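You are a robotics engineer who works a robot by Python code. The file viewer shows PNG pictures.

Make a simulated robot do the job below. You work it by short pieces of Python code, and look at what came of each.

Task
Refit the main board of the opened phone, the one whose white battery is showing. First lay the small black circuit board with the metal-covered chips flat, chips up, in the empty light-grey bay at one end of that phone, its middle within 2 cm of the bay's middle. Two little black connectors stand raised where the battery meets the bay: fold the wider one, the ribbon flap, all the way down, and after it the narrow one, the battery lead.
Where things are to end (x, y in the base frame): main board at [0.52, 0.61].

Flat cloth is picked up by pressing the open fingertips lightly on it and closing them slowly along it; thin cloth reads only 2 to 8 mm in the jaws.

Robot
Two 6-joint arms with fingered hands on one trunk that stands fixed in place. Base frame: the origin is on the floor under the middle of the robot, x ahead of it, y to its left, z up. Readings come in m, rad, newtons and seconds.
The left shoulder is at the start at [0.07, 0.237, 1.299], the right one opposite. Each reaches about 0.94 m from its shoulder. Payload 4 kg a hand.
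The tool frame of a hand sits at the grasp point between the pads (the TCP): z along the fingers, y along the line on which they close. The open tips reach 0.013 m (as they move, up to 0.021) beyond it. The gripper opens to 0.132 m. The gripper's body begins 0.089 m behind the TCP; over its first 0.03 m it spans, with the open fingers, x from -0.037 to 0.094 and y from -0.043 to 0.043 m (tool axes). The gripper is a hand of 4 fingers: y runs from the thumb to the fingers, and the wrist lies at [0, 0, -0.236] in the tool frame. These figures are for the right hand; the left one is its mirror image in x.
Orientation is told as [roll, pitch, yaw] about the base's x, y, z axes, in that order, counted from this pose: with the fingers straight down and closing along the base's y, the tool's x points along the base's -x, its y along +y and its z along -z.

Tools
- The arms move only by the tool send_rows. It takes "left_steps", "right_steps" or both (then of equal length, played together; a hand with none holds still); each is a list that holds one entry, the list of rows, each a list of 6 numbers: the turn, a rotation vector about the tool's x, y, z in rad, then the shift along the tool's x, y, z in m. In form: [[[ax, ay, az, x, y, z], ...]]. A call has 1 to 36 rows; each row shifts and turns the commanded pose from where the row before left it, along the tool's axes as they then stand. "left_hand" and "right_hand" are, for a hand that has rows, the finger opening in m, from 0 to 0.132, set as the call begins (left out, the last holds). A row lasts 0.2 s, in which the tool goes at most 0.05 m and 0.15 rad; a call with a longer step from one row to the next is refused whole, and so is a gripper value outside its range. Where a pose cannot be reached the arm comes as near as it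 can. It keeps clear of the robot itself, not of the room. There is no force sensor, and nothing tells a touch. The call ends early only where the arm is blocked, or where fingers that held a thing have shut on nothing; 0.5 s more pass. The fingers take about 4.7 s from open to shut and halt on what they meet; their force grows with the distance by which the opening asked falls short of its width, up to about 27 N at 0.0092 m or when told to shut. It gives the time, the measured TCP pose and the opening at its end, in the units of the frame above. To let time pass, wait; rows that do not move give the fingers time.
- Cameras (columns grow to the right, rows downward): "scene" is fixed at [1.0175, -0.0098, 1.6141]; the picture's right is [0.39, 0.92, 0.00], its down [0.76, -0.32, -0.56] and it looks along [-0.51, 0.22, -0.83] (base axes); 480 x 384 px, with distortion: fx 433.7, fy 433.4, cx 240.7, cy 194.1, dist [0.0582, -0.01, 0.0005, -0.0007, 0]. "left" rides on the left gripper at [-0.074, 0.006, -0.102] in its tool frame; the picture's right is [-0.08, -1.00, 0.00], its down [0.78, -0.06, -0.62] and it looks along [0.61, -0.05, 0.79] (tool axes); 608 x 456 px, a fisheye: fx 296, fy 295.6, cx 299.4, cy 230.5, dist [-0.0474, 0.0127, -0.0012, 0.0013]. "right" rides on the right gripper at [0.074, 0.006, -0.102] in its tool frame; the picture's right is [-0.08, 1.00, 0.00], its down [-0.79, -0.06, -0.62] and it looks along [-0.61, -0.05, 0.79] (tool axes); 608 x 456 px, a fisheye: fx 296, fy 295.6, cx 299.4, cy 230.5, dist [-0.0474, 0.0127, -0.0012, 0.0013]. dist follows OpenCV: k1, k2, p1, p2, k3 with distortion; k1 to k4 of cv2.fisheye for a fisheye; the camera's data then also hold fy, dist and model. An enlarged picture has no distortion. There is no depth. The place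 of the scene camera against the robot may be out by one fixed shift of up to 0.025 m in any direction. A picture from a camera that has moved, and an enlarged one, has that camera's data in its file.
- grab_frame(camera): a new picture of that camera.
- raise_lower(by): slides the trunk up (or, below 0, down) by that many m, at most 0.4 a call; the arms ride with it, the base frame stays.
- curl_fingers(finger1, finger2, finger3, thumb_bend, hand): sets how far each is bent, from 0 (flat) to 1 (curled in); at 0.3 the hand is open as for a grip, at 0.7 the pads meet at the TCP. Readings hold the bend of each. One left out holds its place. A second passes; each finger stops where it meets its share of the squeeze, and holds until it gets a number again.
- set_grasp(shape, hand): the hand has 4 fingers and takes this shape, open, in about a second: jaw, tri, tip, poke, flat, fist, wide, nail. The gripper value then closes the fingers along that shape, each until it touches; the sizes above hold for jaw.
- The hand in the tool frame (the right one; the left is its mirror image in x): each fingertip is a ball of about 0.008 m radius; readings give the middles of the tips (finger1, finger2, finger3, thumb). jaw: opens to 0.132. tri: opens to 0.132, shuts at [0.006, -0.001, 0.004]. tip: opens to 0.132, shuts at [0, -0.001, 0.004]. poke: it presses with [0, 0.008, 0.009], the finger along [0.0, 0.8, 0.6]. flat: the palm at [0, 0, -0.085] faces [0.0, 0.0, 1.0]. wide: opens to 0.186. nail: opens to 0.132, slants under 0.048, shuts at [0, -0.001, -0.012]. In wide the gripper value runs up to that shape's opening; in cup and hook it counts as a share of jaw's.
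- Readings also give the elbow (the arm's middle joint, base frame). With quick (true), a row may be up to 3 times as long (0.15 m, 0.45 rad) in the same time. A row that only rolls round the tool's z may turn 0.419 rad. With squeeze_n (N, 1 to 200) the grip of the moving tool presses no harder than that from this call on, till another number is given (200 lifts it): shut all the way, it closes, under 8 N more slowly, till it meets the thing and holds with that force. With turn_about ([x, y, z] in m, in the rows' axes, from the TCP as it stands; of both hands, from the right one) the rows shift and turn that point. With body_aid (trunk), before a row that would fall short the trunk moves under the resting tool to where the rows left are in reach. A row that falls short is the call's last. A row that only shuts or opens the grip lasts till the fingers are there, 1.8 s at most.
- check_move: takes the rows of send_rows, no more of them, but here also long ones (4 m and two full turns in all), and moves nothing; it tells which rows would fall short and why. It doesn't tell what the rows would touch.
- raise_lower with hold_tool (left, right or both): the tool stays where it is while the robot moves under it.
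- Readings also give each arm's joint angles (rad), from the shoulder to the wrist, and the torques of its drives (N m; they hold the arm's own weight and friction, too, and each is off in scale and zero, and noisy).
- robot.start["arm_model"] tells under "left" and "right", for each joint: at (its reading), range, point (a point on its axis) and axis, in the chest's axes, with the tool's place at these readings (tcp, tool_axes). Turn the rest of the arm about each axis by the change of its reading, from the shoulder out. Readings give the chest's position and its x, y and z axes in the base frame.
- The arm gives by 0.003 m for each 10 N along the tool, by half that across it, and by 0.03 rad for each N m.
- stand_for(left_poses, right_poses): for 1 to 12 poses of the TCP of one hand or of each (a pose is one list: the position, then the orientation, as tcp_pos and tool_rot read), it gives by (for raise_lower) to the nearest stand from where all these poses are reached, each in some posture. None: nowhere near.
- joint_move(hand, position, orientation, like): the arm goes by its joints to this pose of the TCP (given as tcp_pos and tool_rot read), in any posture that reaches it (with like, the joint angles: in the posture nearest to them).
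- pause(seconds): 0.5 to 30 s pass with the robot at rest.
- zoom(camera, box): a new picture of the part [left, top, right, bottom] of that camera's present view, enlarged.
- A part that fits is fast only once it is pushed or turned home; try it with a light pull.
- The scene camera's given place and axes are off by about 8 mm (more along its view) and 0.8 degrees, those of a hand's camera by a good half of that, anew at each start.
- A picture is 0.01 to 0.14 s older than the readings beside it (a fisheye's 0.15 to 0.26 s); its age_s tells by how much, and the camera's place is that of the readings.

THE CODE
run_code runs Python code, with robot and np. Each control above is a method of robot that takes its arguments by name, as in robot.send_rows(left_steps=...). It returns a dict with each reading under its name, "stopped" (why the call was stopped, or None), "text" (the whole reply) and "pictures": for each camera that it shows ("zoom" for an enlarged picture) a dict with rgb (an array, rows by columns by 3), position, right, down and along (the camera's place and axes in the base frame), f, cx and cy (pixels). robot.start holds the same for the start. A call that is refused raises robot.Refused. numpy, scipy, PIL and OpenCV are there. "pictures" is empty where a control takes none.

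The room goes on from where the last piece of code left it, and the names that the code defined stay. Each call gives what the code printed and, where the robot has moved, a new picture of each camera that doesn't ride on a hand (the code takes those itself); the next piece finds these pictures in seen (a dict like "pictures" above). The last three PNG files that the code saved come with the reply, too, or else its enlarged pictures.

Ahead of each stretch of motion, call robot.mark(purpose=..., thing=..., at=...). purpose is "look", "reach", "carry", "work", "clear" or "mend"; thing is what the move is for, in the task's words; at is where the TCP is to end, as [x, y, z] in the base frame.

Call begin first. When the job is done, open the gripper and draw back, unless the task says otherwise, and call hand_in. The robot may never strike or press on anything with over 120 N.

Request:
begin()

```text
The code runs in /workdir/runs/start0.
clock: 0.0
left_tcp_pos: [0.4132, 0.5226, 0.9328]
left_tool_rot: [0.0, 0.001, -0.001]
left_gripper_width: 0.1317
left_shape: jaw
left_bend: [0.3, 0.3, 0.3, 0.3]
left_fingertips: [[-0.0222, 0.073, 0.0052], [-0.0002, 0.0736, 0.0046], [0.0232, 0.0737, 0.0046], [-0.0004, -0.0756, 0.0041]]
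left_joint angles: [-0.309, 1.503, 0.0, 1.874, -1.73, 1.297, -1.257]
left_joint torques: [8.11, 17.39, -0.09, 1.47, -0.22, 0.14, 0.16]
left_elbow: [0.0919, 0.5935, 1.264]
right_tcp_pos: [0.6991, -0.2379, 0.8327]
right_tool_rot: [0.002, -0.001, 0.0]
right_gripper_width: 0.1321
right_shape: jaw
right_bend: [0.3, 0.3, 0.3, 0.3]
right_fingertips: [[0.0233, 0.0739, 0.0044], [0.0, 0.074, 0.0048], [-0.0231, 0.0741, 0.0051], [-0.0008, -0.0749, 0.0042]]
right_joint angles: [0.831, 0.0, 0.0, 0.805, 0.0, -1.635, -1.571]
right_joint torques: [28.78, -3.25, 0.85, 11.19, 0.19, 0.01, 0.04]
right_elbow: [0.3561, -0.2367, 1.0789]
trunk travel left (down, up): [-0.781, 0.159]
chest position: [0.0003, 0.0008, 1.2979]
chest axes: [[1.0, 0.0001, -0.0003], [-0.0001, 1.0, -0.0001], [0.0003, 0.0001, 1.0]]
at 0 s; pictures: scene
```

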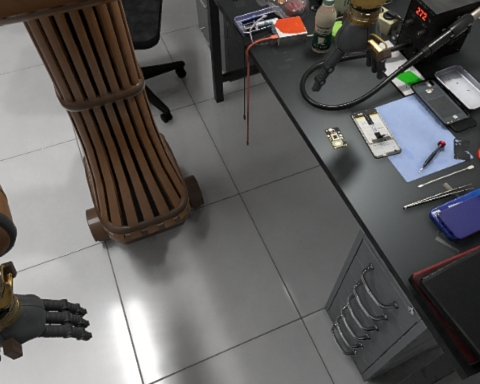

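```python
import json
from PIL import Image
print({k:(v if k not in('pictures','text') else None) for k,v in robot.start.items()})
def save(p,name):
    Image.fromarray(np.asarray(p['rgb']).astype(np.uint8)).save(name)
def info(p): print({k:(np.round(v,4).tolist() if isinstance(v,(list,np.ndarray)) else v) for k,v in p.items() if k!='rgb'}, np.asarray(p['rgb']).shape)
z=robot.zoom(camera='scene',box=[310,90,410,170]); p=z['pictures']['zoom']; info(p); save(p,'z1.png'); zs1=p
z=robot.zoom(camera='scene',box=[270,0,480,190]); p=z['pictures']['zoom']; info(p); save(p,'z2.png')
g=robot.grab_frame(camera='left'); p=g['pictures']['left']; info(p); save(p,'l0.png'); l0=p
```

```text
{'stopped': None, 'text': None, 'clock': 0.0, 'left_tcp_pos': [0.4132, 0.5226, 0.9328], 'left_tool_rot': [0.0, 0.001, -0.001], 'left_gripper_width': 0.1317, 'left_shape': 'jaw', 'left_bend': [0.3, 0.3, 0.3, 0.3], 'left_fingertips': [[-0.0222, 0.073, 0.0052], [-0.0002, 0.0736, 0.0046], [0.0232, 0.0737, 0.0046], [-0.0004, -0.0756, 0.0041]], 'left_joint angles': [-0.309, 1.503, 0.0, 1.874, -1.73, 1.297, -1.257], 'left_joint torques': [8.11, 17.39, -0.09, 1.47, -0.22, 0.14, 0.16], 'left_elbow': [0.0919, 0.5935, 1.264], 'right_tcp_pos': [0.6991, -0.2379, 0.8327], 'right_tool_rot': [0.002, -0.001, 0.0], 'right_gripper_width': 0.1321, 'right_shape': 'jaw', 'right_bend': [0.3, 0.3, 0.3, 0.3], 'right_fingertips': [[0.0233, 0.0739, 0.0044], [0.0, 0.074, 0.0048], [-0.0231, 0.0741, 0.0051], [-0.0008, -0.0749, 0.0042]], 'right_joint angles': [0.831, 0.0, 0.0, 0.805, 0.0, -1.635, -1.571], 'right_joint torques': [28.78, -3.25, 0.85, 11.19, 0.19, 0.01, 0.04], 'right_elbow': [0.3561, -0.2367, 1.0789], 'trunk travel left (down, up)': [-0.781, 0.159], 'chest position': [0.0003, 0.0008, 1.2979], 'chest axes': [[1.0, 0.0001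, -0.0003], [-0.0001, 1.0, -0.0001], [0.0003, 0.0001, 1.0]], 'pictures': None, 'arm_model': {'left': {'at': [-0.3084, 1.50308, 0.0, 1.87466, -1.7298, 1.29678, -1.25594], 'range': [[-1.15192, 2.96706], [-0.40143, 2.56563], [0.0, 0.0], [0.03491, 2.51327], [-2.86234, 2.86234], [-2.00713, 2.00713], [-3.00197, 3.00197]], 'point': [[0.0696, 0.1636, 0.0003], [0.0696, 0.2366, 0.0003], [0.0674, 0.3438, -0.0066], [0.092, 0.5941, -0.0322], [0.2004, 0.5913, -0.0665], [0.413, 0.522, -0.1293], [0.4131, 0.522, -0.1843]], 'axis': [[0.0, -1.0, -0.0001], [0.9529, 0.0, -0.3033], [0.0, 0.0, 0.0], [-0.3026, -0.0675, -0.9507], [-0.9154, 0.2985, 0.2702], [0.3101, 0.9507, 0.0003], [-0.0005, -0.0002, 1.0]], 'slides': [False, False, False, False, False, False, False], 'tcp': [0.4131, 0.522, -0.3656], 'tool_axes': [[-1.0, 0.0005, -0.0005], [0.0005, 1.0, 0.0002], [0.0005, 0.0002, -1.0]]}, 'right': {'at': [0.83025, 0.0, 0.0, 0.80442, 0.0, -1.63468, -1.5708], 'range': [[-1.15192, 2.96706], [-0.40143, 2.56563], [0.0, 0.0], [0.03491, 2.51327], [-2.86234, 2.86234], [-2.00713, 2.00713], [-3.00197, 3.00197]], 'point': [[0.0696, -0.1639, 0.0003], [0.0696, -0.2369, 0.0002], [0.149, -0.2369, -0.0723], [0.3553, -0.2369, -0.2184], [0.4664, -0.2369, -0.2426], [0.6982, -0.2369, -0.2276], [0.6982, -0.2369, -0.2826]], 'axis': [[0.0, -1.0, -0.0001], [-0.6744, 0.0001, -0.7384], [0.0, 0.0, 0.0], [0.0, -1.0, -0.0001], [0.9979, 0.0, 0.0642], [0.0, -1.0, 0.0], [0.0004, 0.0, -1.0]], 'slides': [False, False, False, False, False, False, False], 'tcp': [0.6983, -0.2369, -0.464], 'tool_axes': [[-1.0, 0.0001, -0.0004], [0.0001, 1.0, 0.0], [0.0004, 0.0, -1.0]]}}}
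{'position': [1.0175, -0.0098, 1.6141], 'right': [0.3899, 0.9208, 0.0], 'down': [0.7648, -0.3238, -0.557], 'along': [-0.5129, 0.2172, -0.8305], 'f': 2086.8, 'cx': -330.5, 'cy': 499.2, 'age_s': 0.097} (384, 480, 3)
{'position': [1.0175, -0.0098, 1.6141], 'right': [0.3899, 0.9208, 0.0], 'down': [0.7648, -0.3238, -0.557], 'along': [-0.5129, 0.2172, -0.8305], 'f': 885.2, 'cx': -10.7, 'cy': 392.2, 'age_s': 0.097} (384, 480, 3)
{'position': [0.4899, 0.5277, 1.0328], 'right': [0.0771, -0.997, -0.0003], 'down': [-0.7858, -0.0609, 0.6155], 'along': [-0.6137, -0.0472, -0.7881], 'f': 296.0, 'cx': 299.4, 'cy': 230.5, 'fy': 295.6, 'dist': [-0.0474, 0.0127, -0.0012, 0.0013], 'model': 'fisheye', 'age_s': 0.167} (456, 608, 3)
at 0 s; pictures: z1.png, z2.png, l0.png
```

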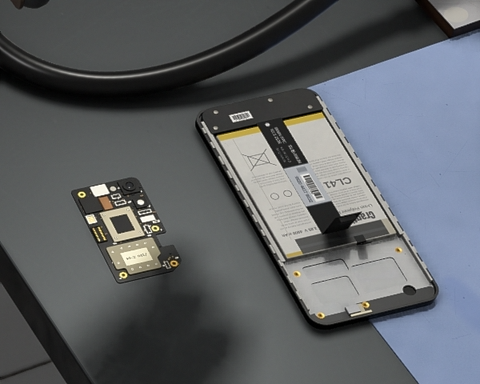

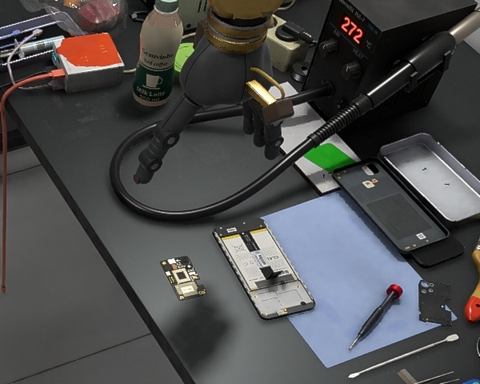

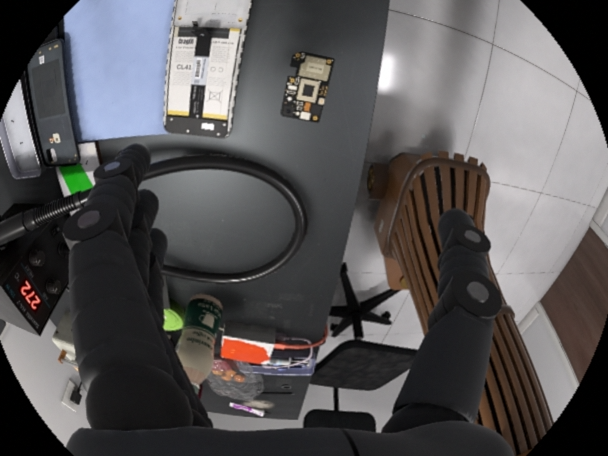

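```python
z=robot.zoom(camera='left',box=[260,40,360,130]); p=z['pictures']['zoom']; info(p); save(p,'z1.png'); zl_b=p
z=robot.zoom(camera='left',box=[140,0,290,140]); p=z['pictures']['zoom']; info(p); save(p,'z2.png'); zl_p=p
z=robot.zoom(camera='scene',box=[355,120,410,164]); p=z['pictures']['zoom']; info(p); save(p,'z3.png'); zs_p=p
```

```text
{'position': [0.4899, 0.5277, 1.0328], 'right': [0.0771, -0.997, -0.0003], 'down': [-0.7858, -0.0609, 0.6155], 'along': [-0.6137, -0.0472, -0.7881], 'f': 1411.6, 'cx': 240.6, 'cy': 1110.0, 'age_s': 0.167} (608, 608, 3)
{'position': [0.4899, 0.5277, 1.0328], 'right': [0.0771, -0.997, -0.0003], 'down': [-0.7858, -0.0609, 0.6155], 'along': [-0.6137, -0.0472, -0.7881], 'f': 667.1, 'cx': 598.0, 'cy': 819.7, 'age_s': 0.167} (608, 608, 3)
{'position': [1.0175, -0.0098, 1.6141], 'right': [0.3899, 0.9208, 0.0], 'down': [0.7648, -0.3238, -0.557], 'along': [-0.5129, 0.2172, -0.8305], 'f': 3792.7, 'cx': -992.3, 'cy': 645.3, 'age_s': 0.097} (384, 480, 3)
at 0 s; pictures: z1.png, z2.png, z3.png
```

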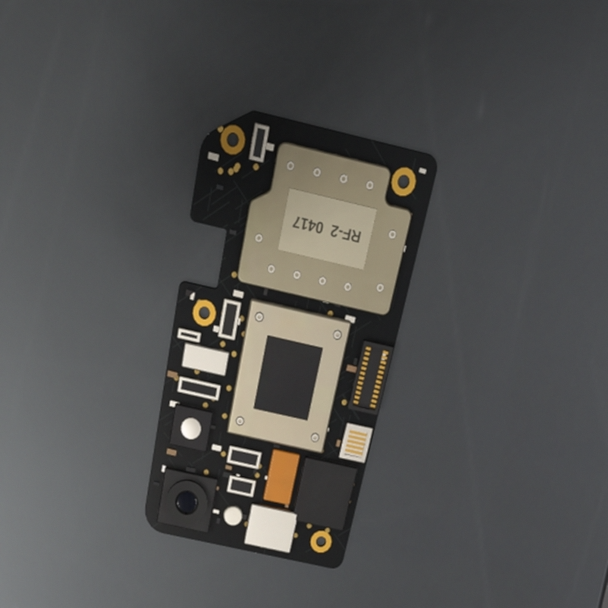

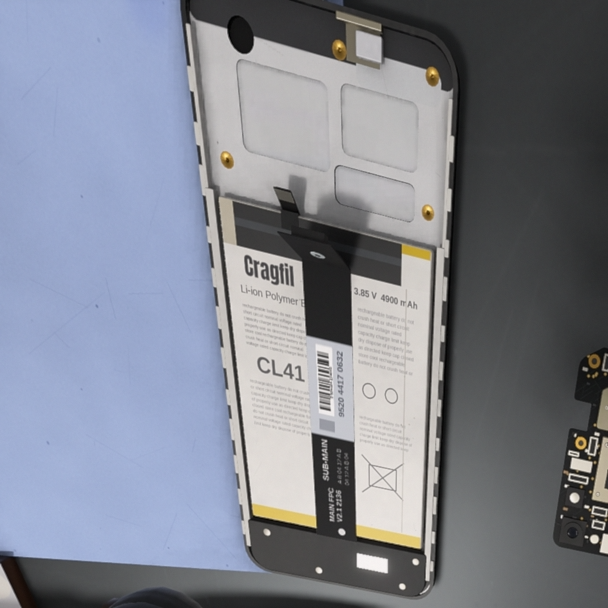

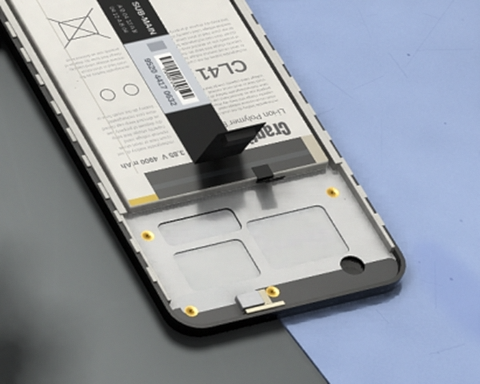

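```python
def ray(p,u,v):
    d=np.array(p['right'])*(u-p['cx'])/p['f']+np.array(p['down'])*(v-p['cy'])/p.get('fy',p['f'])+np.array(p['along'])
    return np.array(p['position'],float), d/np.linalg.norm(d)
def tri(*obs):
    A=np.zeros((3,3));b=np.zeros(3);R=[]
    for p,u,v in obs:
        o,d=ray(p,u,v);M=np.eye(3)-np.outer(d,d);A+=M;b+=M@o;R.append((o,M))
    x=np.linalg.solve(A,b)
    return x,[np.linalg.norm(M@(x-o)) for o,M in R]
def onz(p,u,v,z):
    o,d=ray(p,u,v);return o+d*(z-o[2])/d[2]
def proj(p,x):
    d=np.array(x)-np.array(p['position']);zz=d@np.array(p['along'])
    return np.array([p['cx']+p['f']*(d@np.array(p['right']))/zz,p['cy']+p.get('fy',p['f'])*(d@np.array(p['down']))/zz])
np.set_printoptions(precision=4,suppress=True)
for n,a,b in [('A',(148,236),(428,212)),('B',(191,311),(432,76)),('C',(272,291),(339,48)),('D',(332,192),(227,159)),('hole',(352,265),(240,33))]:
    print(n,tri((zs_p,*a),(zl_p,*b)))
for a,b in [((82,194),(320,541)),((123,274),(403,181)),((174,263),(232,139)),((155,229),(204,312))]:
    print(tri((zs1,*a),(zl_b,*b)))
z=robot.zoom(camera='scene',box=[315,120,360,156]); p=z['pictures']['zoom']; info(p); save(p,'z1.png'); zs_b=p
z=robot.zoom(camera='scene',box=[367,127,397,151]); p=z['pictures']['zoom']; info(p); save(p,'z2.png'); zs_f=p
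z=robot.zoom(camera='left',box=[175,5,235,60]); p=z['pictures']['zoom']; info(p); save(p,'z3.png'); zl_f=p
```

```text
A (array([0.5013, 0.5714, 0.7773]), [np.float64(0.007162047195313736), np.float64(0.007162047195313575)])
B (array([0.5283, 0.5686, 0.7759]), [np.float64(0.006908784944228185), np.float64(0.0069087849442281005)])
C (array([0.5316, 0.5917, 0.7786]), [np.float64(0.006147681027085744), np.float64(0.006147681027085643)])
D (array([0.5093, 0.6239, 0.7833]), [np.float64(0.0051886190045343185), np.float64(0.005188619004534484)])
hole (array([0.5327, 0.6159, 0.7804]), [np.float64(0.005220151094514108), np.float64(0.005220151094514051)])
(array([0.4048, 0.5016, 0.7626]), [np.float64(0.009984701400685716), np.float64(0.009984701400685789)])
(array([0.4629, 0.494 , 0.7653]), [np.float64(0.009659374603721805), np.float64(0.009659374603721708)])
(array([0.4673, 0.5216, 0.7679]), [np.float64(0.009068347923630442), np.float64(0.00906834792363042)])
(array([0.4426, 0.5247, 0.7665]), [np.float64(0.009288665128849554), np.float64(0.009288665128849431)])
{'position': [1.0175, -0.0098, 1.6141], 'right': [0.3899, 0.9208, 0.0], 'down': [0.7648, -0.3238, -0.557], 'along': [-0.5129, 0.2172, -0.8305], 'f': 4629.0, 'cx': -789.8, 'cy': 789.3, 'age_s': 0.097} (384, 480, 3)
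{'position': [1.0175, -0.0098, 1.6141], 'right': [0.3899, 0.9208, 0.0], 'down': [0.7648, -0.3238, -0.557], 'along': [-0.5129, 0.2172, -0.8305], 'f': 6928.1, 'cx': -2003.3, 'cy': 1068.1, 'age_s': 0.097} (384, 480, 3)
{'position': [0.4899, 0.5277, 1.0328], 'right': [0.0771, -0.997, -0.0003], 'down': [-0.7858, -0.0609, 0.6155], 'along': [-0.6137, -0.0472, -0.7881], 'f': 1443.5, 'cx': 925.6, 'cy': 1586.4, 'age_s': 0.167} (608, 608, 3)
at 0 s; pictures: z1.png, z2.png, z3.png
```

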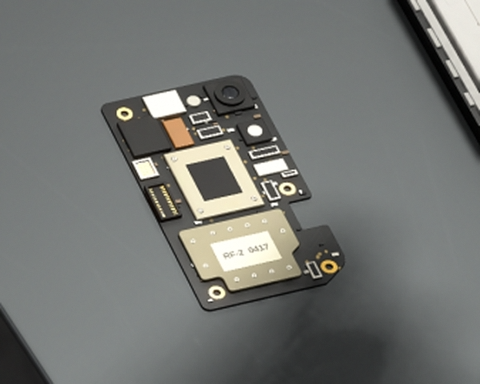

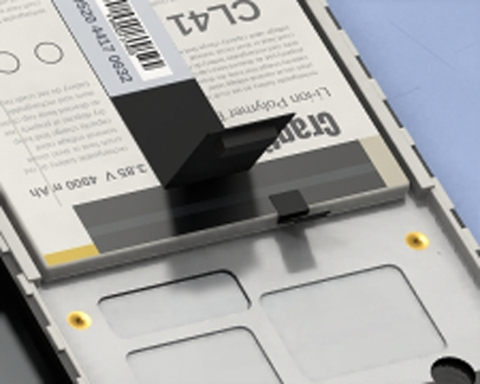

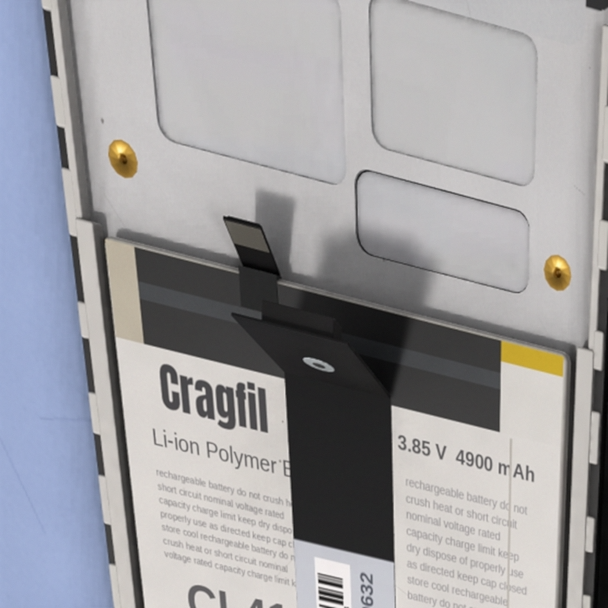

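```python
P={'A':((148,236),(428,212)),'B':((191,311),(432,76)),'C':((272,291),(339,48)),'D':((332,192),(227,159)),'H':((352,265),(240,33))}
Bd={'D':((124,113.5),(320.5,541)),'A':((217,292.5),(403,181)),'B':((329,267),(232,139)),'C':((288,189),(204,312))}
for z in (0.74,0.75,0.76,0.77):
    print('z',z)
    for k in P: print(' ',k,onz(zs_p,*P[k][0],z+.004),onz(zl_p,*P[k][1],z+.004))
    for k in Bd: print(' b',k,onz(zs_b,*Bd[k][0],z),onz(zl_b,*Bd[k][1],z))
z=robot.zoom(camera='scene',box=[300,20,400,100]); p=z['pictures']['zoom']; info(p); zs_h=p
from scipy.spatial.transform import Rotation as Rot
R0=np.diag([-1.,1,-1])
def toolR(rpy): return Rot.from_euler('xyz',rpy).as_matrix()@R0
import cv2
im=cv2.resize(np.asarray(p['rgb']).astype(np.uint8),None,fx=2,fy=2,interpolation=cv2.INTER_CUBIC)
im=(255*(im/255.)**0.6).astype(np.uint8)
s=robot.start
for t in s['left_fingertips']:
    w=np.array(s['left_tcp_pos'])+toolR(s['left_tool_rot'])@t
    u=proj(p,w)*2+.5; cv2.circle(im,tuple(int(a) for a in u),int(2*0.008*p['f']/1.0),(255,0,0),1)
Image.fromarray(im).save('z1.png')
def fproj(p,x):
    d=np.array(x)-np.array(p['position']);c=np.array([d@np.array(p[k]) for k in('right','down','along')])
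    r=np.hypot(c[0],c[1]);th=np.arctan2(r,c[2]);k=p['dist'];td=th*(1+k[0]*th**2+k[1]*th**4+k[2]*th**6+k[3]*th**8)
    return np.array([p['cx']+p['f']*td*c[0]/r,p['cy']+p['fy']*td*c[1]/r])
im=cv2.resize(np.asarray(l0['rgb']).astype(np.uint8),None,fx=2,fy=2,interpolation=cv2.INTER_CUBIC)
im=(255*(im/255.)**0.6).astype(np.uint8)
for t in s['left_fingertips']:
    w=np.array(s['left_tcp_pos'])+toolR(s['left_tool_rot'])@t
    u=fproj(l0,w)*2+.5; cv2.circle(im,tuple(int(a) for a in u),int(2*0.008*296/np.linalg.norm(w-l0['position'])),(255,0,0),1)
Image.fromarray(im).save('z2.png')
```

```text
z 0.74
  A [0.4774 0.5877 0.744 ] [0.5076 0.5839 0.744 ]
  B [0.5068 0.5837 0.744 ] [0.5375 0.5804 0.744 ]
  C [0.5096 0.6099 0.744 ] [0.541  0.6067 0.744 ]
  D [0.4843 0.6479 0.744 ] [0.515 0.645 0.744]
  H [0.5105 0.6372 0.744 ] [0.5417 0.6345 0.744 ]
 b D [0.3786 0.5109 0.74  ] [0.4072 0.5054 0.74  ]
 b A [0.4389 0.5031 0.74  ] [0.4684 0.4978 0.74  ]
 b B [0.4425 0.5325 0.74  ] [0.4721 0.5279 0.74  ]
 b C [0.4166 0.5361 0.74  ] [0.4457 0.5311 0.74  ]
z 0.75
  A [0.4836 0.5808 0.754 ] [0.507  0.5819 0.754 ]
  B [0.5126 0.5769 0.754 ] [0.5359 0.5785 0.754 ]
  C [0.5155 0.6027 0.754 ] [0.5392 0.604  0.754 ]
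  D [0.4904 0.6403 0.754 ] [0.5142 0.6409 0.754 ]
  H [0.5163 0.6298 0.754 ] [0.5399 0.6308 0.754 ]
 b D [0.3859 0.5049 0.75  ] [0.41   0.5061 0.75  ]
 b A [0.4455 0.4972 0.75  ] [0.4691 0.4988 0.75  ]
 b B [0.4491 0.5263 0.75  ] [0.4727 0.5279 0.75  ]
 b C [0.4234 0.5299 0.75  ] [0.4472 0.531  0.75  ]
z 0.76
  A [0.4898 0.5739 0.764 ] [0.5063 0.58   0.764 ]
  B [0.5185 0.5701 0.764 ] [0.5342 0.5767 0.764 ]
  C [0.5213 0.5956 0.764 ] [0.5375 0.6012 0.764 ]
  D [0.4965 0.6328 0.764 ] [0.5133 0.6369 0.764 ]
  H [0.5221 0.6223 0.764 ] [0.5381 0.6271 0.764 ]
 b D [0.3932 0.4989 0.76  ] [0.4129 0.5069 0.76  ]
 b A [0.4521 0.4913 0.76  ] [0.4699 0.4998 0.76  ]
 b B [0.4557 0.5201 0.76  ] [0.4733 0.5279 0.76  ]
 b C [0.4303 0.5236 0.76  ] [0.4487 0.5308 0.76  ]
z 0.77
  A [0.496  0.5671 0.774 ] [0.5057 0.578  0.774 ]
  B [0.5244 0.5633 0.774 ] [0.5326 0.5749 0.774 ]
  C [0.5272 0.5885 0.774 ] [0.5357 0.5985 0.774 ]
  D [0.5027 0.6252 0.774 ] [0.5124 0.6328 0.774 ]
  H [0.528  0.6149 0.774 ] [0.5363 0.6234 0.774 ]
 b D [0.4005 0.493  0.77  ] [0.4157 0.5076 0.77  ]
 b A [0.4587 0.4855 0.77  ] [0.4706 0.5009 0.77  ]
 b B [0.4623 0.5139 0.77  ] [0.4739 0.5279 0.77  ]
 b C [0.4372 0.5174 0.77  ] [0.4502 0.5307 0.77  ]
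{'position': [1.0175, -0.0098, 1.6141], 'right': [0.3899, 0.9208, 0.0], 'down': [0.7648, -0.3238, -0.557], 'along': [-0.5129, 0.2172, -0.8305], 'f': 2099.4, 'cx': -284.5, 'cy': 835.7, 'age_s': 0.097} (384, 480, 3)
at 0 s; pictures: z1.png, z2.png
```

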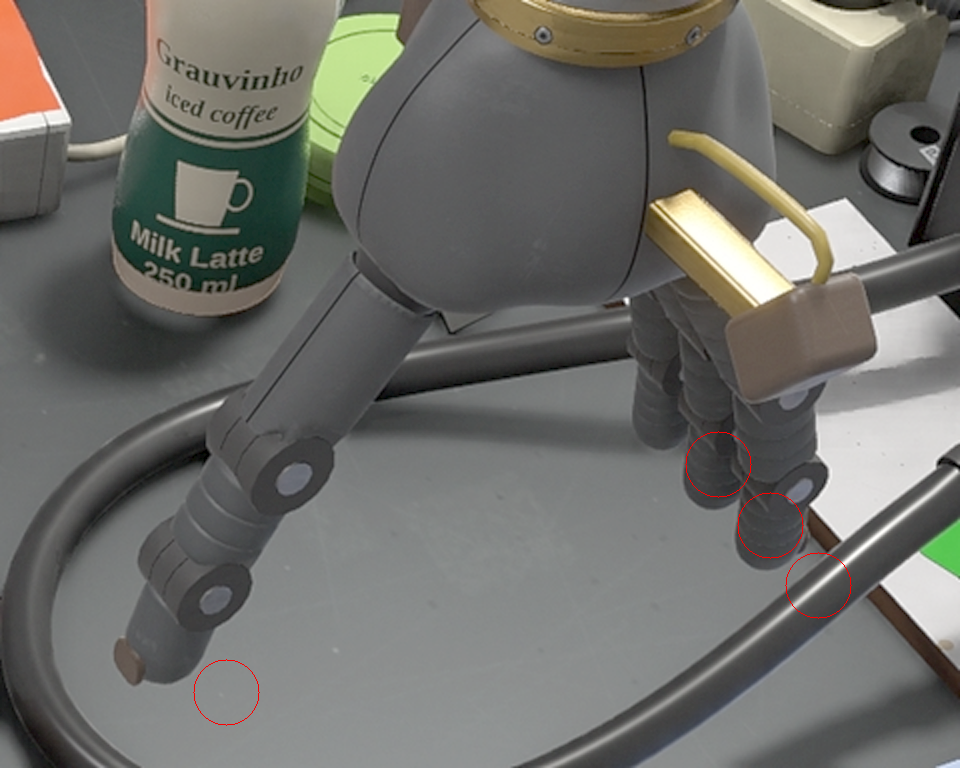

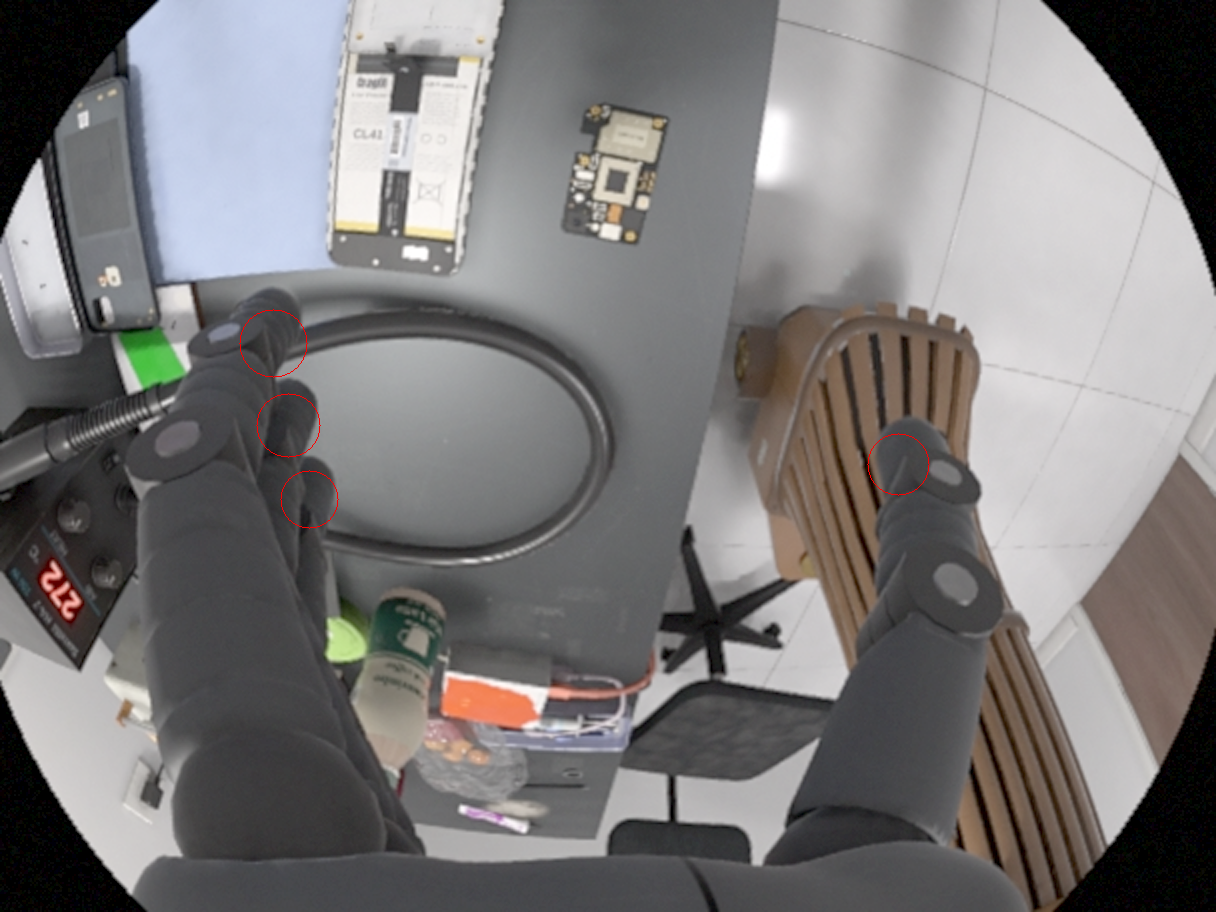

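```python
def sh(p,d):
    q=dict(p);q['position']=np.array(p['position'])+d;return q
dS=np.array([0.0236,0.0011,0])
S=sh(zs_f,dS)
for n,a,b in [('A',(79,320),(557,272)),('D',(417,241),(123,158)),('flap base -y',(164,187),(391,399)),('flap base +y',(240,169),(286,378)),('flap top +y',(295,113),(232,313)),('flap top -y',(209,133),(349,339)),
  ('lead base -y',(279,224),(279,276)),('lead base +y',(309,216),(241,266)),('lead top +y',(331,212),(223,216)),('lead top -y',(302,219),(259,224)),('batt yellow',(100,258),(501,340)),('batt beige',(388,185),(135,246)),('ribbon label -y',(112,97),(393,562)),('ribbon label +y',(191,78),(298,540))]:
    print(n,*tri((S,*a),(zl_f,*b)))
def topview(p,x0,x1,y0,y1,z,res=0.0001):
    xs=np.arange(x0,x1,res);ys=np.arange(y1,y0,-res)
    X,Y=np.meshgrid(xs,ys);D=np.stack([X,Y,np.full_like(X,z)],-1)-np.array(p['position'])
    zz=D@np.array(p['along']);u=p['cx']+p['f']*(D@np.array(p['right']))/zz;v=p['cy']+p['f']*(D@np.array(p['down']))/zz
    im=cv2.remap(np.asarray(p['rgb']).astype(np.uint8),u.astype(np.float32),v.astype(np.float32),cv2.INTER_CUBIC)
    for x in np.arange(np.ceil(x0*100)/100,x1,0.01):
        c=int(round((x-x0)/res));cv2.line(im,(c,0),(c,im.shape[0]),(255,0,0),1);cv2.putText(im,'%.2f'%x,(c+2,12),0,0.45,(255,255,0),1)
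    for y in np.arange(np.ceil(y0*100)/100,y1,0.01):
        r=int(round((y1-y)/res));cv2.line(im,(0,r),(im.shape[1],r),(255,0,0),1);cv2.putText(im,'%.2f'%y,(2,r-2),0,0.45,(255,255,0),1)
    return im
Image.fromarray(topview(zl_b,0.395,0.485,0.485,0.55,0.751)).save('z1.png')
Image.fromarray(topview(zl_p,0.47,0.56,0.565,0.655,0.754)).save('z2.png')
```

```text
A [0.5069 0.5821 0.7537] [np.float64(2.3889196113029473e-05), np.float64(2.3889196112839792e-05)]
D [0.5142 0.6412 0.754 ] [np.float64(0.0002628495034448542), np.float64(0.00026284950344467365)]
flap base -y [0.4909 0.6069 0.758 ] [np.float64(0.00019888112932153653), np.float64(0.0001988811293215227)]
flap base +y [0.4919 0.6217 0.7569] [np.float64(0.00030096714006654145), np.float64(0.0003009671400665706)]
flap top +y [0.4981 0.6211 0.7772] [np.float64(0.00012738378511546291), np.float64(0.00012738378511517557)]
flap top -y [0.4966 0.6058 0.7776] [np.float64(6.707081209550106e-05), np.float64(6.707081209586621e-05)]
lead base -y [0.5034 0.6214 0.7556] [np.float64(0.00018904065154943427), np.float64(0.00018904065154948764)]
lead base +y [0.5041 0.6266 0.756 ] [np.float64(0.0002512993613607188), np.float64(0.00025129936136047016)]
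lead top +y [0.5087 0.6257 0.7623] [np.float64(0.00022396864978838999), np.float64(0.00022396864978839264)]
lead top -y [0.5082 0.6207 0.7623] [np.float64(2.66500144525062e-05), np.float64(2.6650014452392896e-05)]
batt yellow [0.4988 0.5903 0.7564] [np.float64(6.555002615988592e-05), np.float64(6.555002615985264e-05)]
batt beige [0.505  0.6402 0.7584] [np.float64(0.0003770635771968121), np.float64(0.00037706357719676783)]
ribbon label -y [0.4711 0.6095 0.7583] [np.float64(0.00025883061648141733), np.float64(0.0002588306164817423)]
ribbon label +y [0.4728 0.6236 0.7585] [np.float64(0.00023671303339529233), np.float64(0.00023671303339521638)]
at 0 s; pictures: z1.png, z2.png
```

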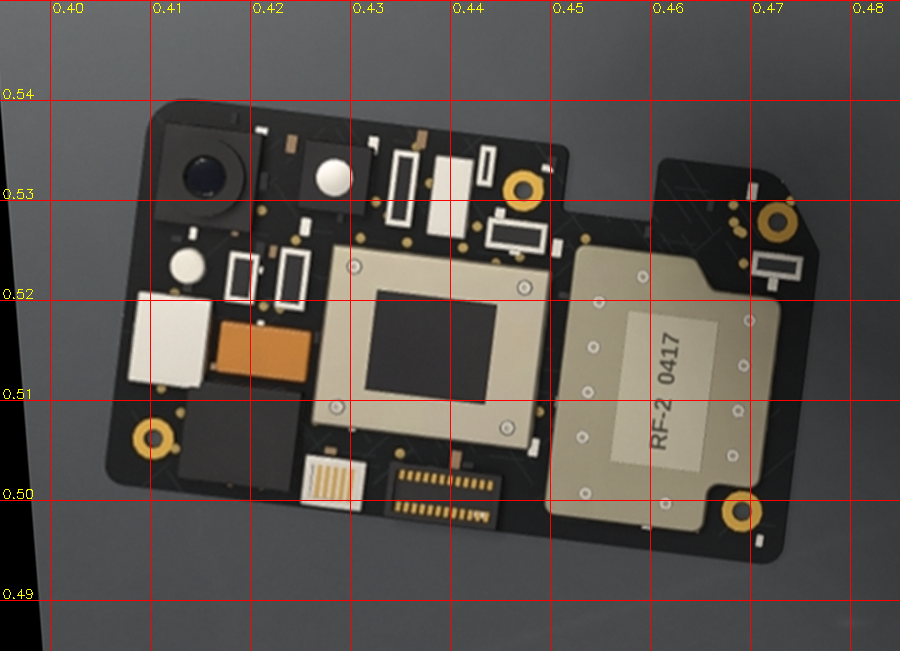

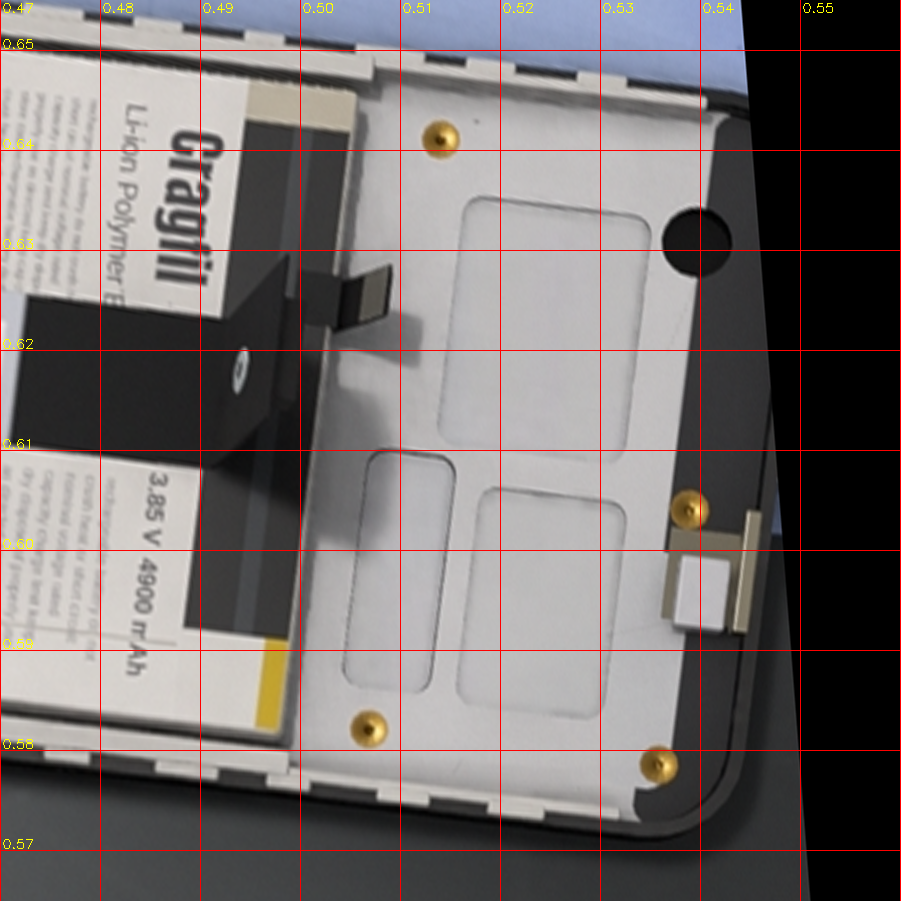

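```python
cmd={'p':np.array(robot.start['left_tcp_pos']),'R':toolR([0,0,0])}
def mkrows(way,p=None,R=None):
    p=cmd['p'].copy() if p is None else p;R=cmd['R'].copy() if R is None else R;rows=[]
    for q,Q in way:
        rows.append(list(map(float,np.r_[Rot.from_matrix(R.T@Q).as_rotvec(),R.T@(np.array(q)-p)])));p=np.array(q,float);R=Q
    return rows,p,R
def line(q,Q,n,p=None,R=None,ease=True):
    p=cmd['p'] if p is None else p;R=cmd['R'] if R is None else R
    rv=Rot.from_matrix(R.T@Q).as_rotvec();w=[]
    for i in range(1,n+1):
        t=i/n
        if ease: t=0.5*t+0.5*(3*t*t-2*t**3)
        w.append((p+(np.array(q)-p)*t,R@Rot.from_rotvec(rv*t).as_matrix()))
    return w
log=[]
def rep(r):
    print('stopped',r['stopped'],'t',r['clock'],'tcp',r['left_tcp_pos'],'cmd',cmd['p'],'rot',r['left_tool_rot'],'w',r['left_gripper_width']);print(' tips',r['left_fingertips'],'bend',r['left_bend']);print(' q',r['left_joint angles'],'tau',r['left_joint torques'])
def go(way,**kw):
    global last
    rows,p,R=mkrows(way);r=robot.send_rows(left_steps=[rows],**kw);cmd['p']=p;cmd['R']=R;last=r;log.append((p.copy(),R.copy(),r));rep(r);return r
yaw0=np.radians(-7)
Rg=toolR([0,0,yaw0]);Rp=toolR([0,0,yaw0-np.pi/2])
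way=[([0.462,0.514,0.85],Rg),([0.462,0.514,0.745],Rg),([0.462,0.514,0.80],Rg),([0.52,0.587,0.80],Rp),([0.52,0.587,0.75],Rp)]
print(robot.check_move(left_steps=[mkrows(way)[0]])['text'])
```

```text
left hand would fall short: row 4, 5 (row 4: joint 6 at its end (1 is at the shoulder); short by 0.029 m and 0.454 rad; another posture of the arm reaches the last pose; with body_aid the robot looks for a place from which the rows are in reach)
left fingertips at the last pose, as now bent (base frame): [[0.591, 0.555, 0.745], [0.594, 0.577, 0.745], [0.597, 0.6, 0.745], [0.445, 0.596, 0.746]]
at 0 s; pictures: scene
```

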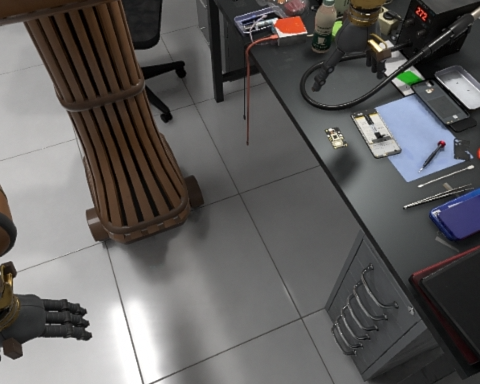

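```python
M=robot.start['arm_model']['left']
from scipy.optimize import least_squares
def fk(q,chest=np.array([0,0,1.2985]),pts=False):
    R=np.eye(3);t=np.zeros(3);PP=[]
    for i in range(7):
        a=np.array(M['axis'][i]);c=np.array(M['point'][i]);PP.append(R@c+t+chest)
        if np.linalg.norm(a)<.5: continue
        Ri=Rot.from_rotvec(a/np.linalg.norm(a)*(q[i]-M['at'][i])).as_matrix()
        t=t+R@(c-Ri@c);R=R@Ri
    out=(R@np.array(M['tcp'])+t+chest,R@np.array(M['tool_axes']).T)
    return out+(PP,) if pts else out
def ik(p,R,q0,dz=0):
    idx=[0,1,3,4,5,6]
    def f(x):
        q=np.zeros(7);q[idx]=x;a,B=fk(q,np.array([0,0,1.2985+dz]));return np.r_[a-p,0.2*Rot.from_matrix(R.T@B).as_rotvec()]
    s=least_squares(f,np.array(q0)[idx]);q=np.zeros(7);q[idx]=s.x;return q,np.linalg.norm(s.fun)
for dz in (0.1,0,-0.1,-0.2):
  print(dz);q=np.array(M['at'])
  for d in np.linspace(0,dz,6): q,e=ik(cmd['p'],cmd['R'],q,d)
  p0,Rr=cmd['p'],cmd['R']
  for p,R in way:
    for a,B in line(p,R,8,p0,Rr): q,e=ik(a,B,q,dz)
    p0,Rr=np.array(p),R
    print('  ',q,round(e,4),fk(q,np.array([0,0,1.2985+dz]),True)[2][3])
Rg2=toolR([0,0,yaw0+np.pi]);Rp2=toolR([0,0,yaw0+np.pi/2])
way2=[([0.44,0.52,0.90],Rp2),([0.462,0.514,0.85],Rg2),([0.462,0.514,0.745],Rg2),([0.462,0.514,0.80],Rg2),([0.52,0.587,0.80],Rp2),([0.52,0.587,0.75],Rp2)]
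print(robot.check_move(left_steps=[mkrows(way2)[0]])['text'])
```

```text
0.1
   [ 0.0874  0.6762  0.      1.4124 -2.4678  1.5346 -1.7918] 0.0 [0.1251 0.4609 1.1232]
   [ 0.1773  0.5237  0.      1.0533 -2.6052  1.2992 -1.9527] 0.0 [0.1551 0.4158 1.0989]
   [ 0.1172  0.5993  0.      1.2631 -2.5404  1.4336 -1.8663] 0.0 [0.1353 0.4388 1.1087]
   [ 0.4719  0.5859  0.      0.7323 -2.6082  1.3204 -3.7021] 0.0 [0.2332 0.4348 1.1471]
   [ 0.7281  0.5225  0.      0.1785 -2.6911  1.0227 -3.8754] 0.001 [0.2996 0.4155 1.1879]
0
   [ 0.0802  0.8506  0.      1.6312 -2.2862  1.6909 -1.6471] 0.0 [0.1197 0.506  1.0658]
   [ 0.0895  0.6681  0.      1.3989 -2.4756  1.5253 -1.7992] 0.0 [0.1259 0.4586 1.0215]
   [ 0.0756  0.7605  0.      1.5336 -2.3825  1.6196 -1.7186] 0.0 [0.1204 0.4836 1.0424]
   [ 0.3743  0.708   0.      1.1092 -2.4913  1.5835 -3.5576] 0.0 [0.1982 0.4697 1.0569]
   [ 0.4026  0.6464  0.      0.9544 -2.5504  1.466  -3.6214] 0.0 [0.2104 0.4525 1.048 ]
-0.1
   [ 0.142   1.0289  0.      1.7632 -2.0803  1.8098 -1.5235] 0.0 [0.1267 0.5436 1.0203]
   [ 0.079   0.8414  0.      1.6224 -2.2962  1.6843 -1.6541] 0.0 [0.1196 0.5038 0.9633]
   [ 0.1014  0.9425  0.      1.7074 -2.183   1.7519 -1.5806] 0.0 [0.122  0.5265 0.9925]
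   [ 0.3946  0.8254  0.      1.3103 -2.3746  1.7828 -3.4585] 0.0 [0.1919 0.5    0.9865]
   [ 0.3729  0.7687  0.      1.2245 -2.4315  1.6868 -3.5035] 0.0 [0.1926 0.4858 0.9704]
-0.2
   [ 0.3065  1.1313  0.      1.8138 -1.9268  1.9721 -1.454 ] 0.0 [0.1454 0.5609 0.963 ]
   [ 0.1369  1.0208  0.      1.7585 -2.0903  1.8038 -1.5286] 0.0 [0.1261 0.5421 0.9176]
   [ 0.2076  1.0972  0.      1.7986 -1.9899  1.8773 -1.4804] 0.0 [0.1339 0.5555 0.9454]
   [ 0.507   0.908   0.      1.4089 -2.2945  1.9743 -3.4022] 0.0 [0.204  0.5191 0.9213]
   [ 0.4389  0.8736  0.      1.371  -2.3264  1.8769 -3.4239] 0.0 [0.1957 0.5113 0.9039]
every row is in reach
left fingertips at the last pose, as now bent (base frame): [[0.45, 0.618, 0.745], [0.447, 0.595, 0.745], [0.444, 0.573, 0.745], [0.596, 0.577, 0.746]]
at 0 s; pictures: scene
```

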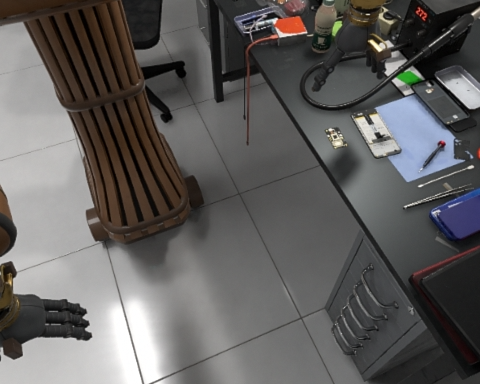

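```python
def fray(p,u,v):
    x=(u-p['cx'])/p['f'];y=(v-p['cy'])/p['fy'];td=np.hypot(x,y);k=p['dist'];th=td
    for _ in range(20): th=td/(1+k[0]*th**2+k[1]*th**4+k[2]*th**6+k[3]*th**8)
    d=np.sin(th)*(x*np.array(p['right'])+y*np.array(p['down']))/td+np.cos(th)*np.array(p['along']);return np.array(p['position']),d
S0=sh(robot.start['pictures']['scene'],dS)
hs=np.array([(308,72),(303,85),(310,102),(330,108),(355,101),(380,85),(400,68),(425,50),(450,32)],float)
hs=np.concatenate([np.linspace(hs[i],hs[i+1],30) for i in range(len(hs)-1)])
for uv in [(300,220),(270,178),(210,162),(150,172),(90,197)]:
    o,d=fray(l0,*uv);c=[o+d*(z-o[2])/d[2] for z in np.arange(0.75,0.95,0.002)]
    e=[np.min(np.linalg.norm(hs-proj(S0,x),axis=1)) for x in c];print(uv,c[int(np.argmin(e))],min(e))
```

```text
(300, 220) [0.2941 0.512  0.762 ] 0.13425673062575705
(270, 178) [0.3444 0.5472 0.76  ] 0.1747143784245623
(210, 162) [0.3747 0.6018 0.79  ] 0.28300827798733547
(150, 172) [0.3759 0.6541 0.814 ] 0.00494072814960699
(90, 197) [0.3565 0.7258 0.828 ] 0.35438410455064556
at 0 s; pictures: none, as the robot has not moved
```

```python
robot.mark(purpose='reach',thing='main board',at=[0.461,0.514,0.75])
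r=robot.set_grasp(shape='nail',hand='left');rep(r)
views=[]
def snap(name):
    g=robot.grab_frame(camera='left');p=g['pictures']['left'];return p
def zoomat(p,x,half):
    u=fproj(p,x);b=[int(max(0,u[0]-half)),int(max(0,u[1]-half)),int(min(608,u[0]+half)),int(min(456,u[1]+half))]
    return robot.zoom(camera='left',box=b)['pictures']['zoom']
r1=go(line([0.44,0.518,0.885],toolR([0,0,np.radians(88)]),13,ease=True),left_hand=0.046)
l1=snap('l1');save(l1,'z1.png');info(l1)
l1b=zoomat(l1,[0.44,0.517,0.752],65);save(l1b,'z2.png')
```

```text
stopped None t 0.9 tcp [0.4132, 0.5225, 0.9329] cmd [0.4132 0.5226 0.9328] rot [0.0, 0.001, -0.001] w 0.1318
 tips [[-0.023, 0.1003, -0.0097], [-0.0002, 0.0736, 0.0046], [0.0222, 0.1004, -0.01], [-0.0007, -0.0761, 0.0029]] bend [0.03, 0.3, 0.03, 0.25]
 q [-0.309, 1.503, 0.0, 1.874, -1.73, 1.297, -1.257] tau [8.28, 17.32, 0.25, 1.29, -0.11, 0.08, 0.16]
stopped None t 3.9 tcp [0.4404, 0.5163, 0.8847] cmd [0.44  0.518 0.885] rot [0.0, 0.001, 1.535] w 0.0477
 tips [[-0.0233, 0.101, -0.0106], [-0.0002, 0.0309, -0.0111], [0.0222, 0.1011, -0.011], [-0.0004, -0.0331, -0.012]] bend [0.02, 0.6, 0.02, 0.42]
 q [-0.014, 1.021, 0.0, 1.749, -2.115, 1.648, 0.115] tau [9.38, 16.1, 0.49, 5.08, -0.21, 0.13, 0.1]
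{'position': [0.4387, 0.5902, 0.9853], 'right': [0.9991, 0.0422, 0.0003], 'down': [0.033, -0.7863, 0.6169], 'along': [0.0263, -0.6164, -0.787], 'f': 296.0, 'cx': 299.4, 'cy': 230.5, 'fy': 295.6, 'dist': [-0.0474, 0.0127, -0.0012, 0.0013], 'model': 'fisheye', 'age_s': 0.196} (456, 608, 3)
at 4 s; pictures: scene, z1.png, z2.png
```

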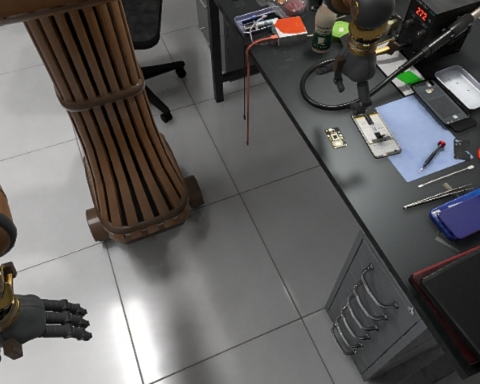

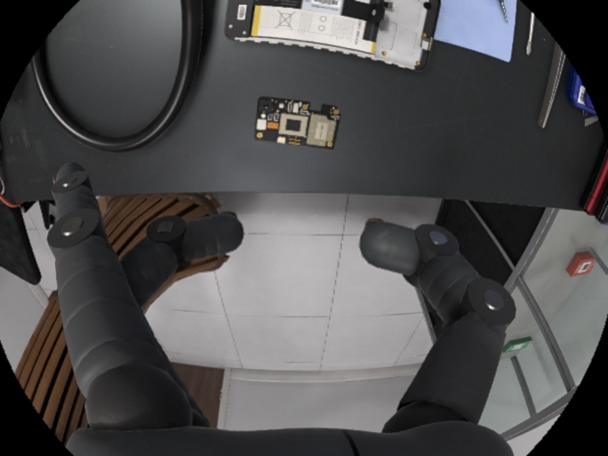

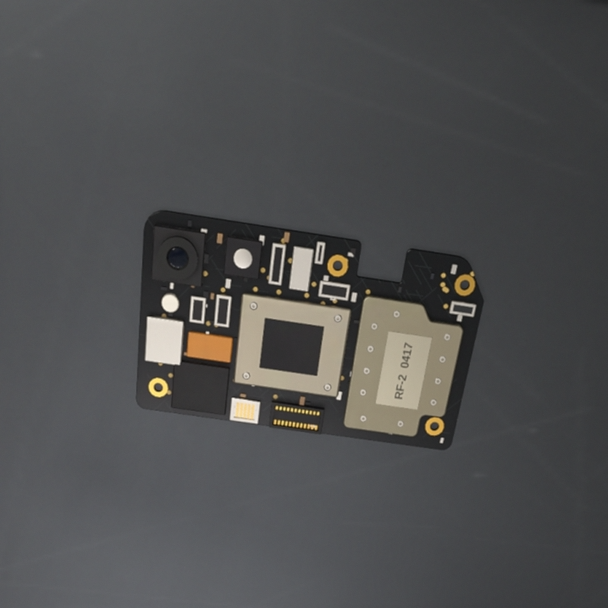

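```python
l1b=zoomat(l1,[0.44,0.517,0.752],65)
l1p=robot.zoom(camera='left',box=[350,0,450,80])['pictures']['zoom'];save(l1p,'z1.png')
r2=go(line([0.460,0.514,0.815],Rg2,13,ease=True))
l2=snap('l2');save(l2,'z2.png');info(l2)
l2b=zoomat(l2,[0.44,0.517,0.752],80);save(l2b,'z3.png')
```

```text
stopped None t 6.9 tcp [0.4596, 0.5136, 0.8145] cmd [0.46  0.514 0.815] rot [-0.003, -0.003, 3.023] w 0.0476
 tips [[-0.0233, 0.101, -0.0106], [-0.0002, 0.0309, -0.0111], [0.0222, 0.1011, -0.011], [-0.0004, -0.0331, -0.012]] bend [0.02, 0.6, 0.02, 0.42]
 q [0.068, 0.792, 0.0, 1.574, -2.353, 1.644, 1.454] tau [9.82, 15.29, -0.13, 5.92, -0.04, 0.05, 0.03]
{'position': [0.3864, 0.5154, 0.9151], 'right': [0.0432, 0.999, 0.0026], 'down': [0.789, -0.0357, 0.6134], 'along': [0.6128, -0.0245, -0.7899], 'f': 296.0, 'cx': 299.4, 'cy': 230.5, 'fy': 295.6, 'dist': [-0.0474, 0.0127, -0.0012, 0.0013], 'model': 'fisheye', 'age_s': 0.17} (456, 608, 3)
at 7 s; pictures: scene, z1.png, z2.png, z3.png
```

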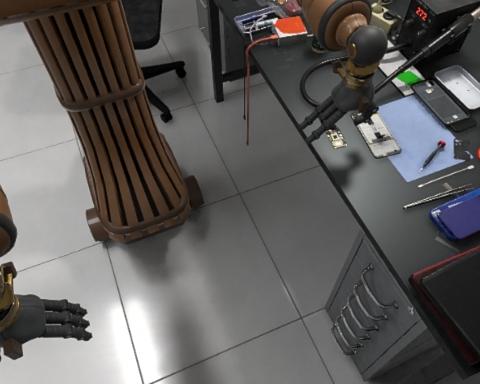

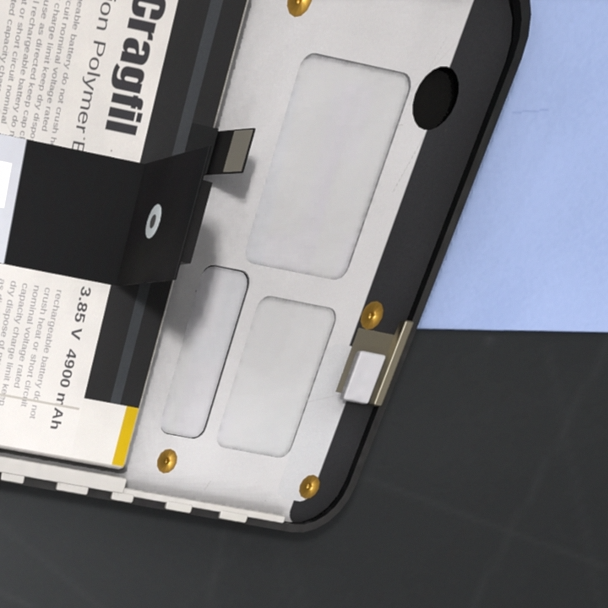

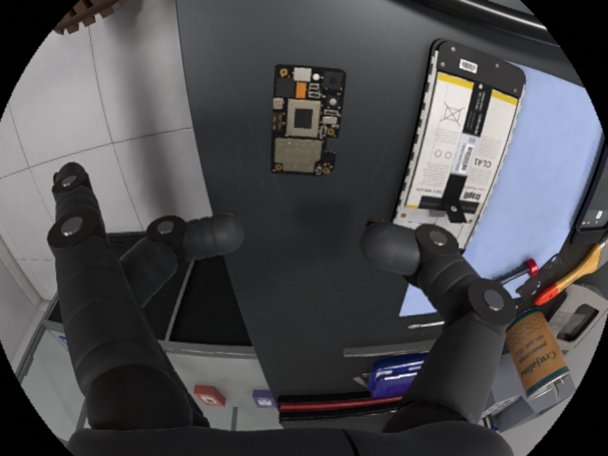

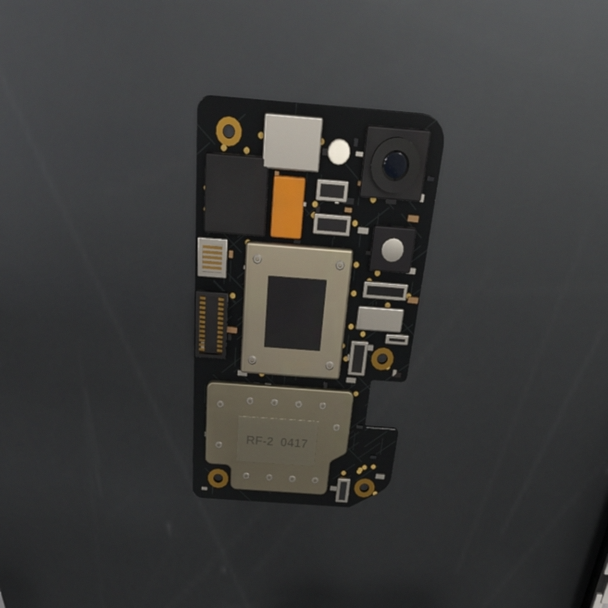

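```python
l2p=robot.zoom(camera='left',box=[390,150,500,250])['pictures']['zoom'];save(l2p,'z1.png')
l2f=robot.zoom(camera='left',box=[170,190,260,280])['pictures']['zoom']
l2t=robot.zoom(camera='left',box=[345,195,435,285])['pictures']['zoom']
def br(p,g=0.55): return (255*(np.asarray(p['rgb'])/255.)**g).astype(np.uint8)
Image.fromarray(np.hstack([br(l2f),br(l2t)])).save('z2.png')
s2=robot.zoom(camera='scene',box=[300,85,390,157])['pictures']['zoom']
Image.fromarray(cv2.resize(br(s2),None,fx=2,fy=2,interpolation=cv2.INTER_CUBIC)).save('z3.png')
```

```text
at 7 s; pictures: z1.png, z2.png, z3.png
```

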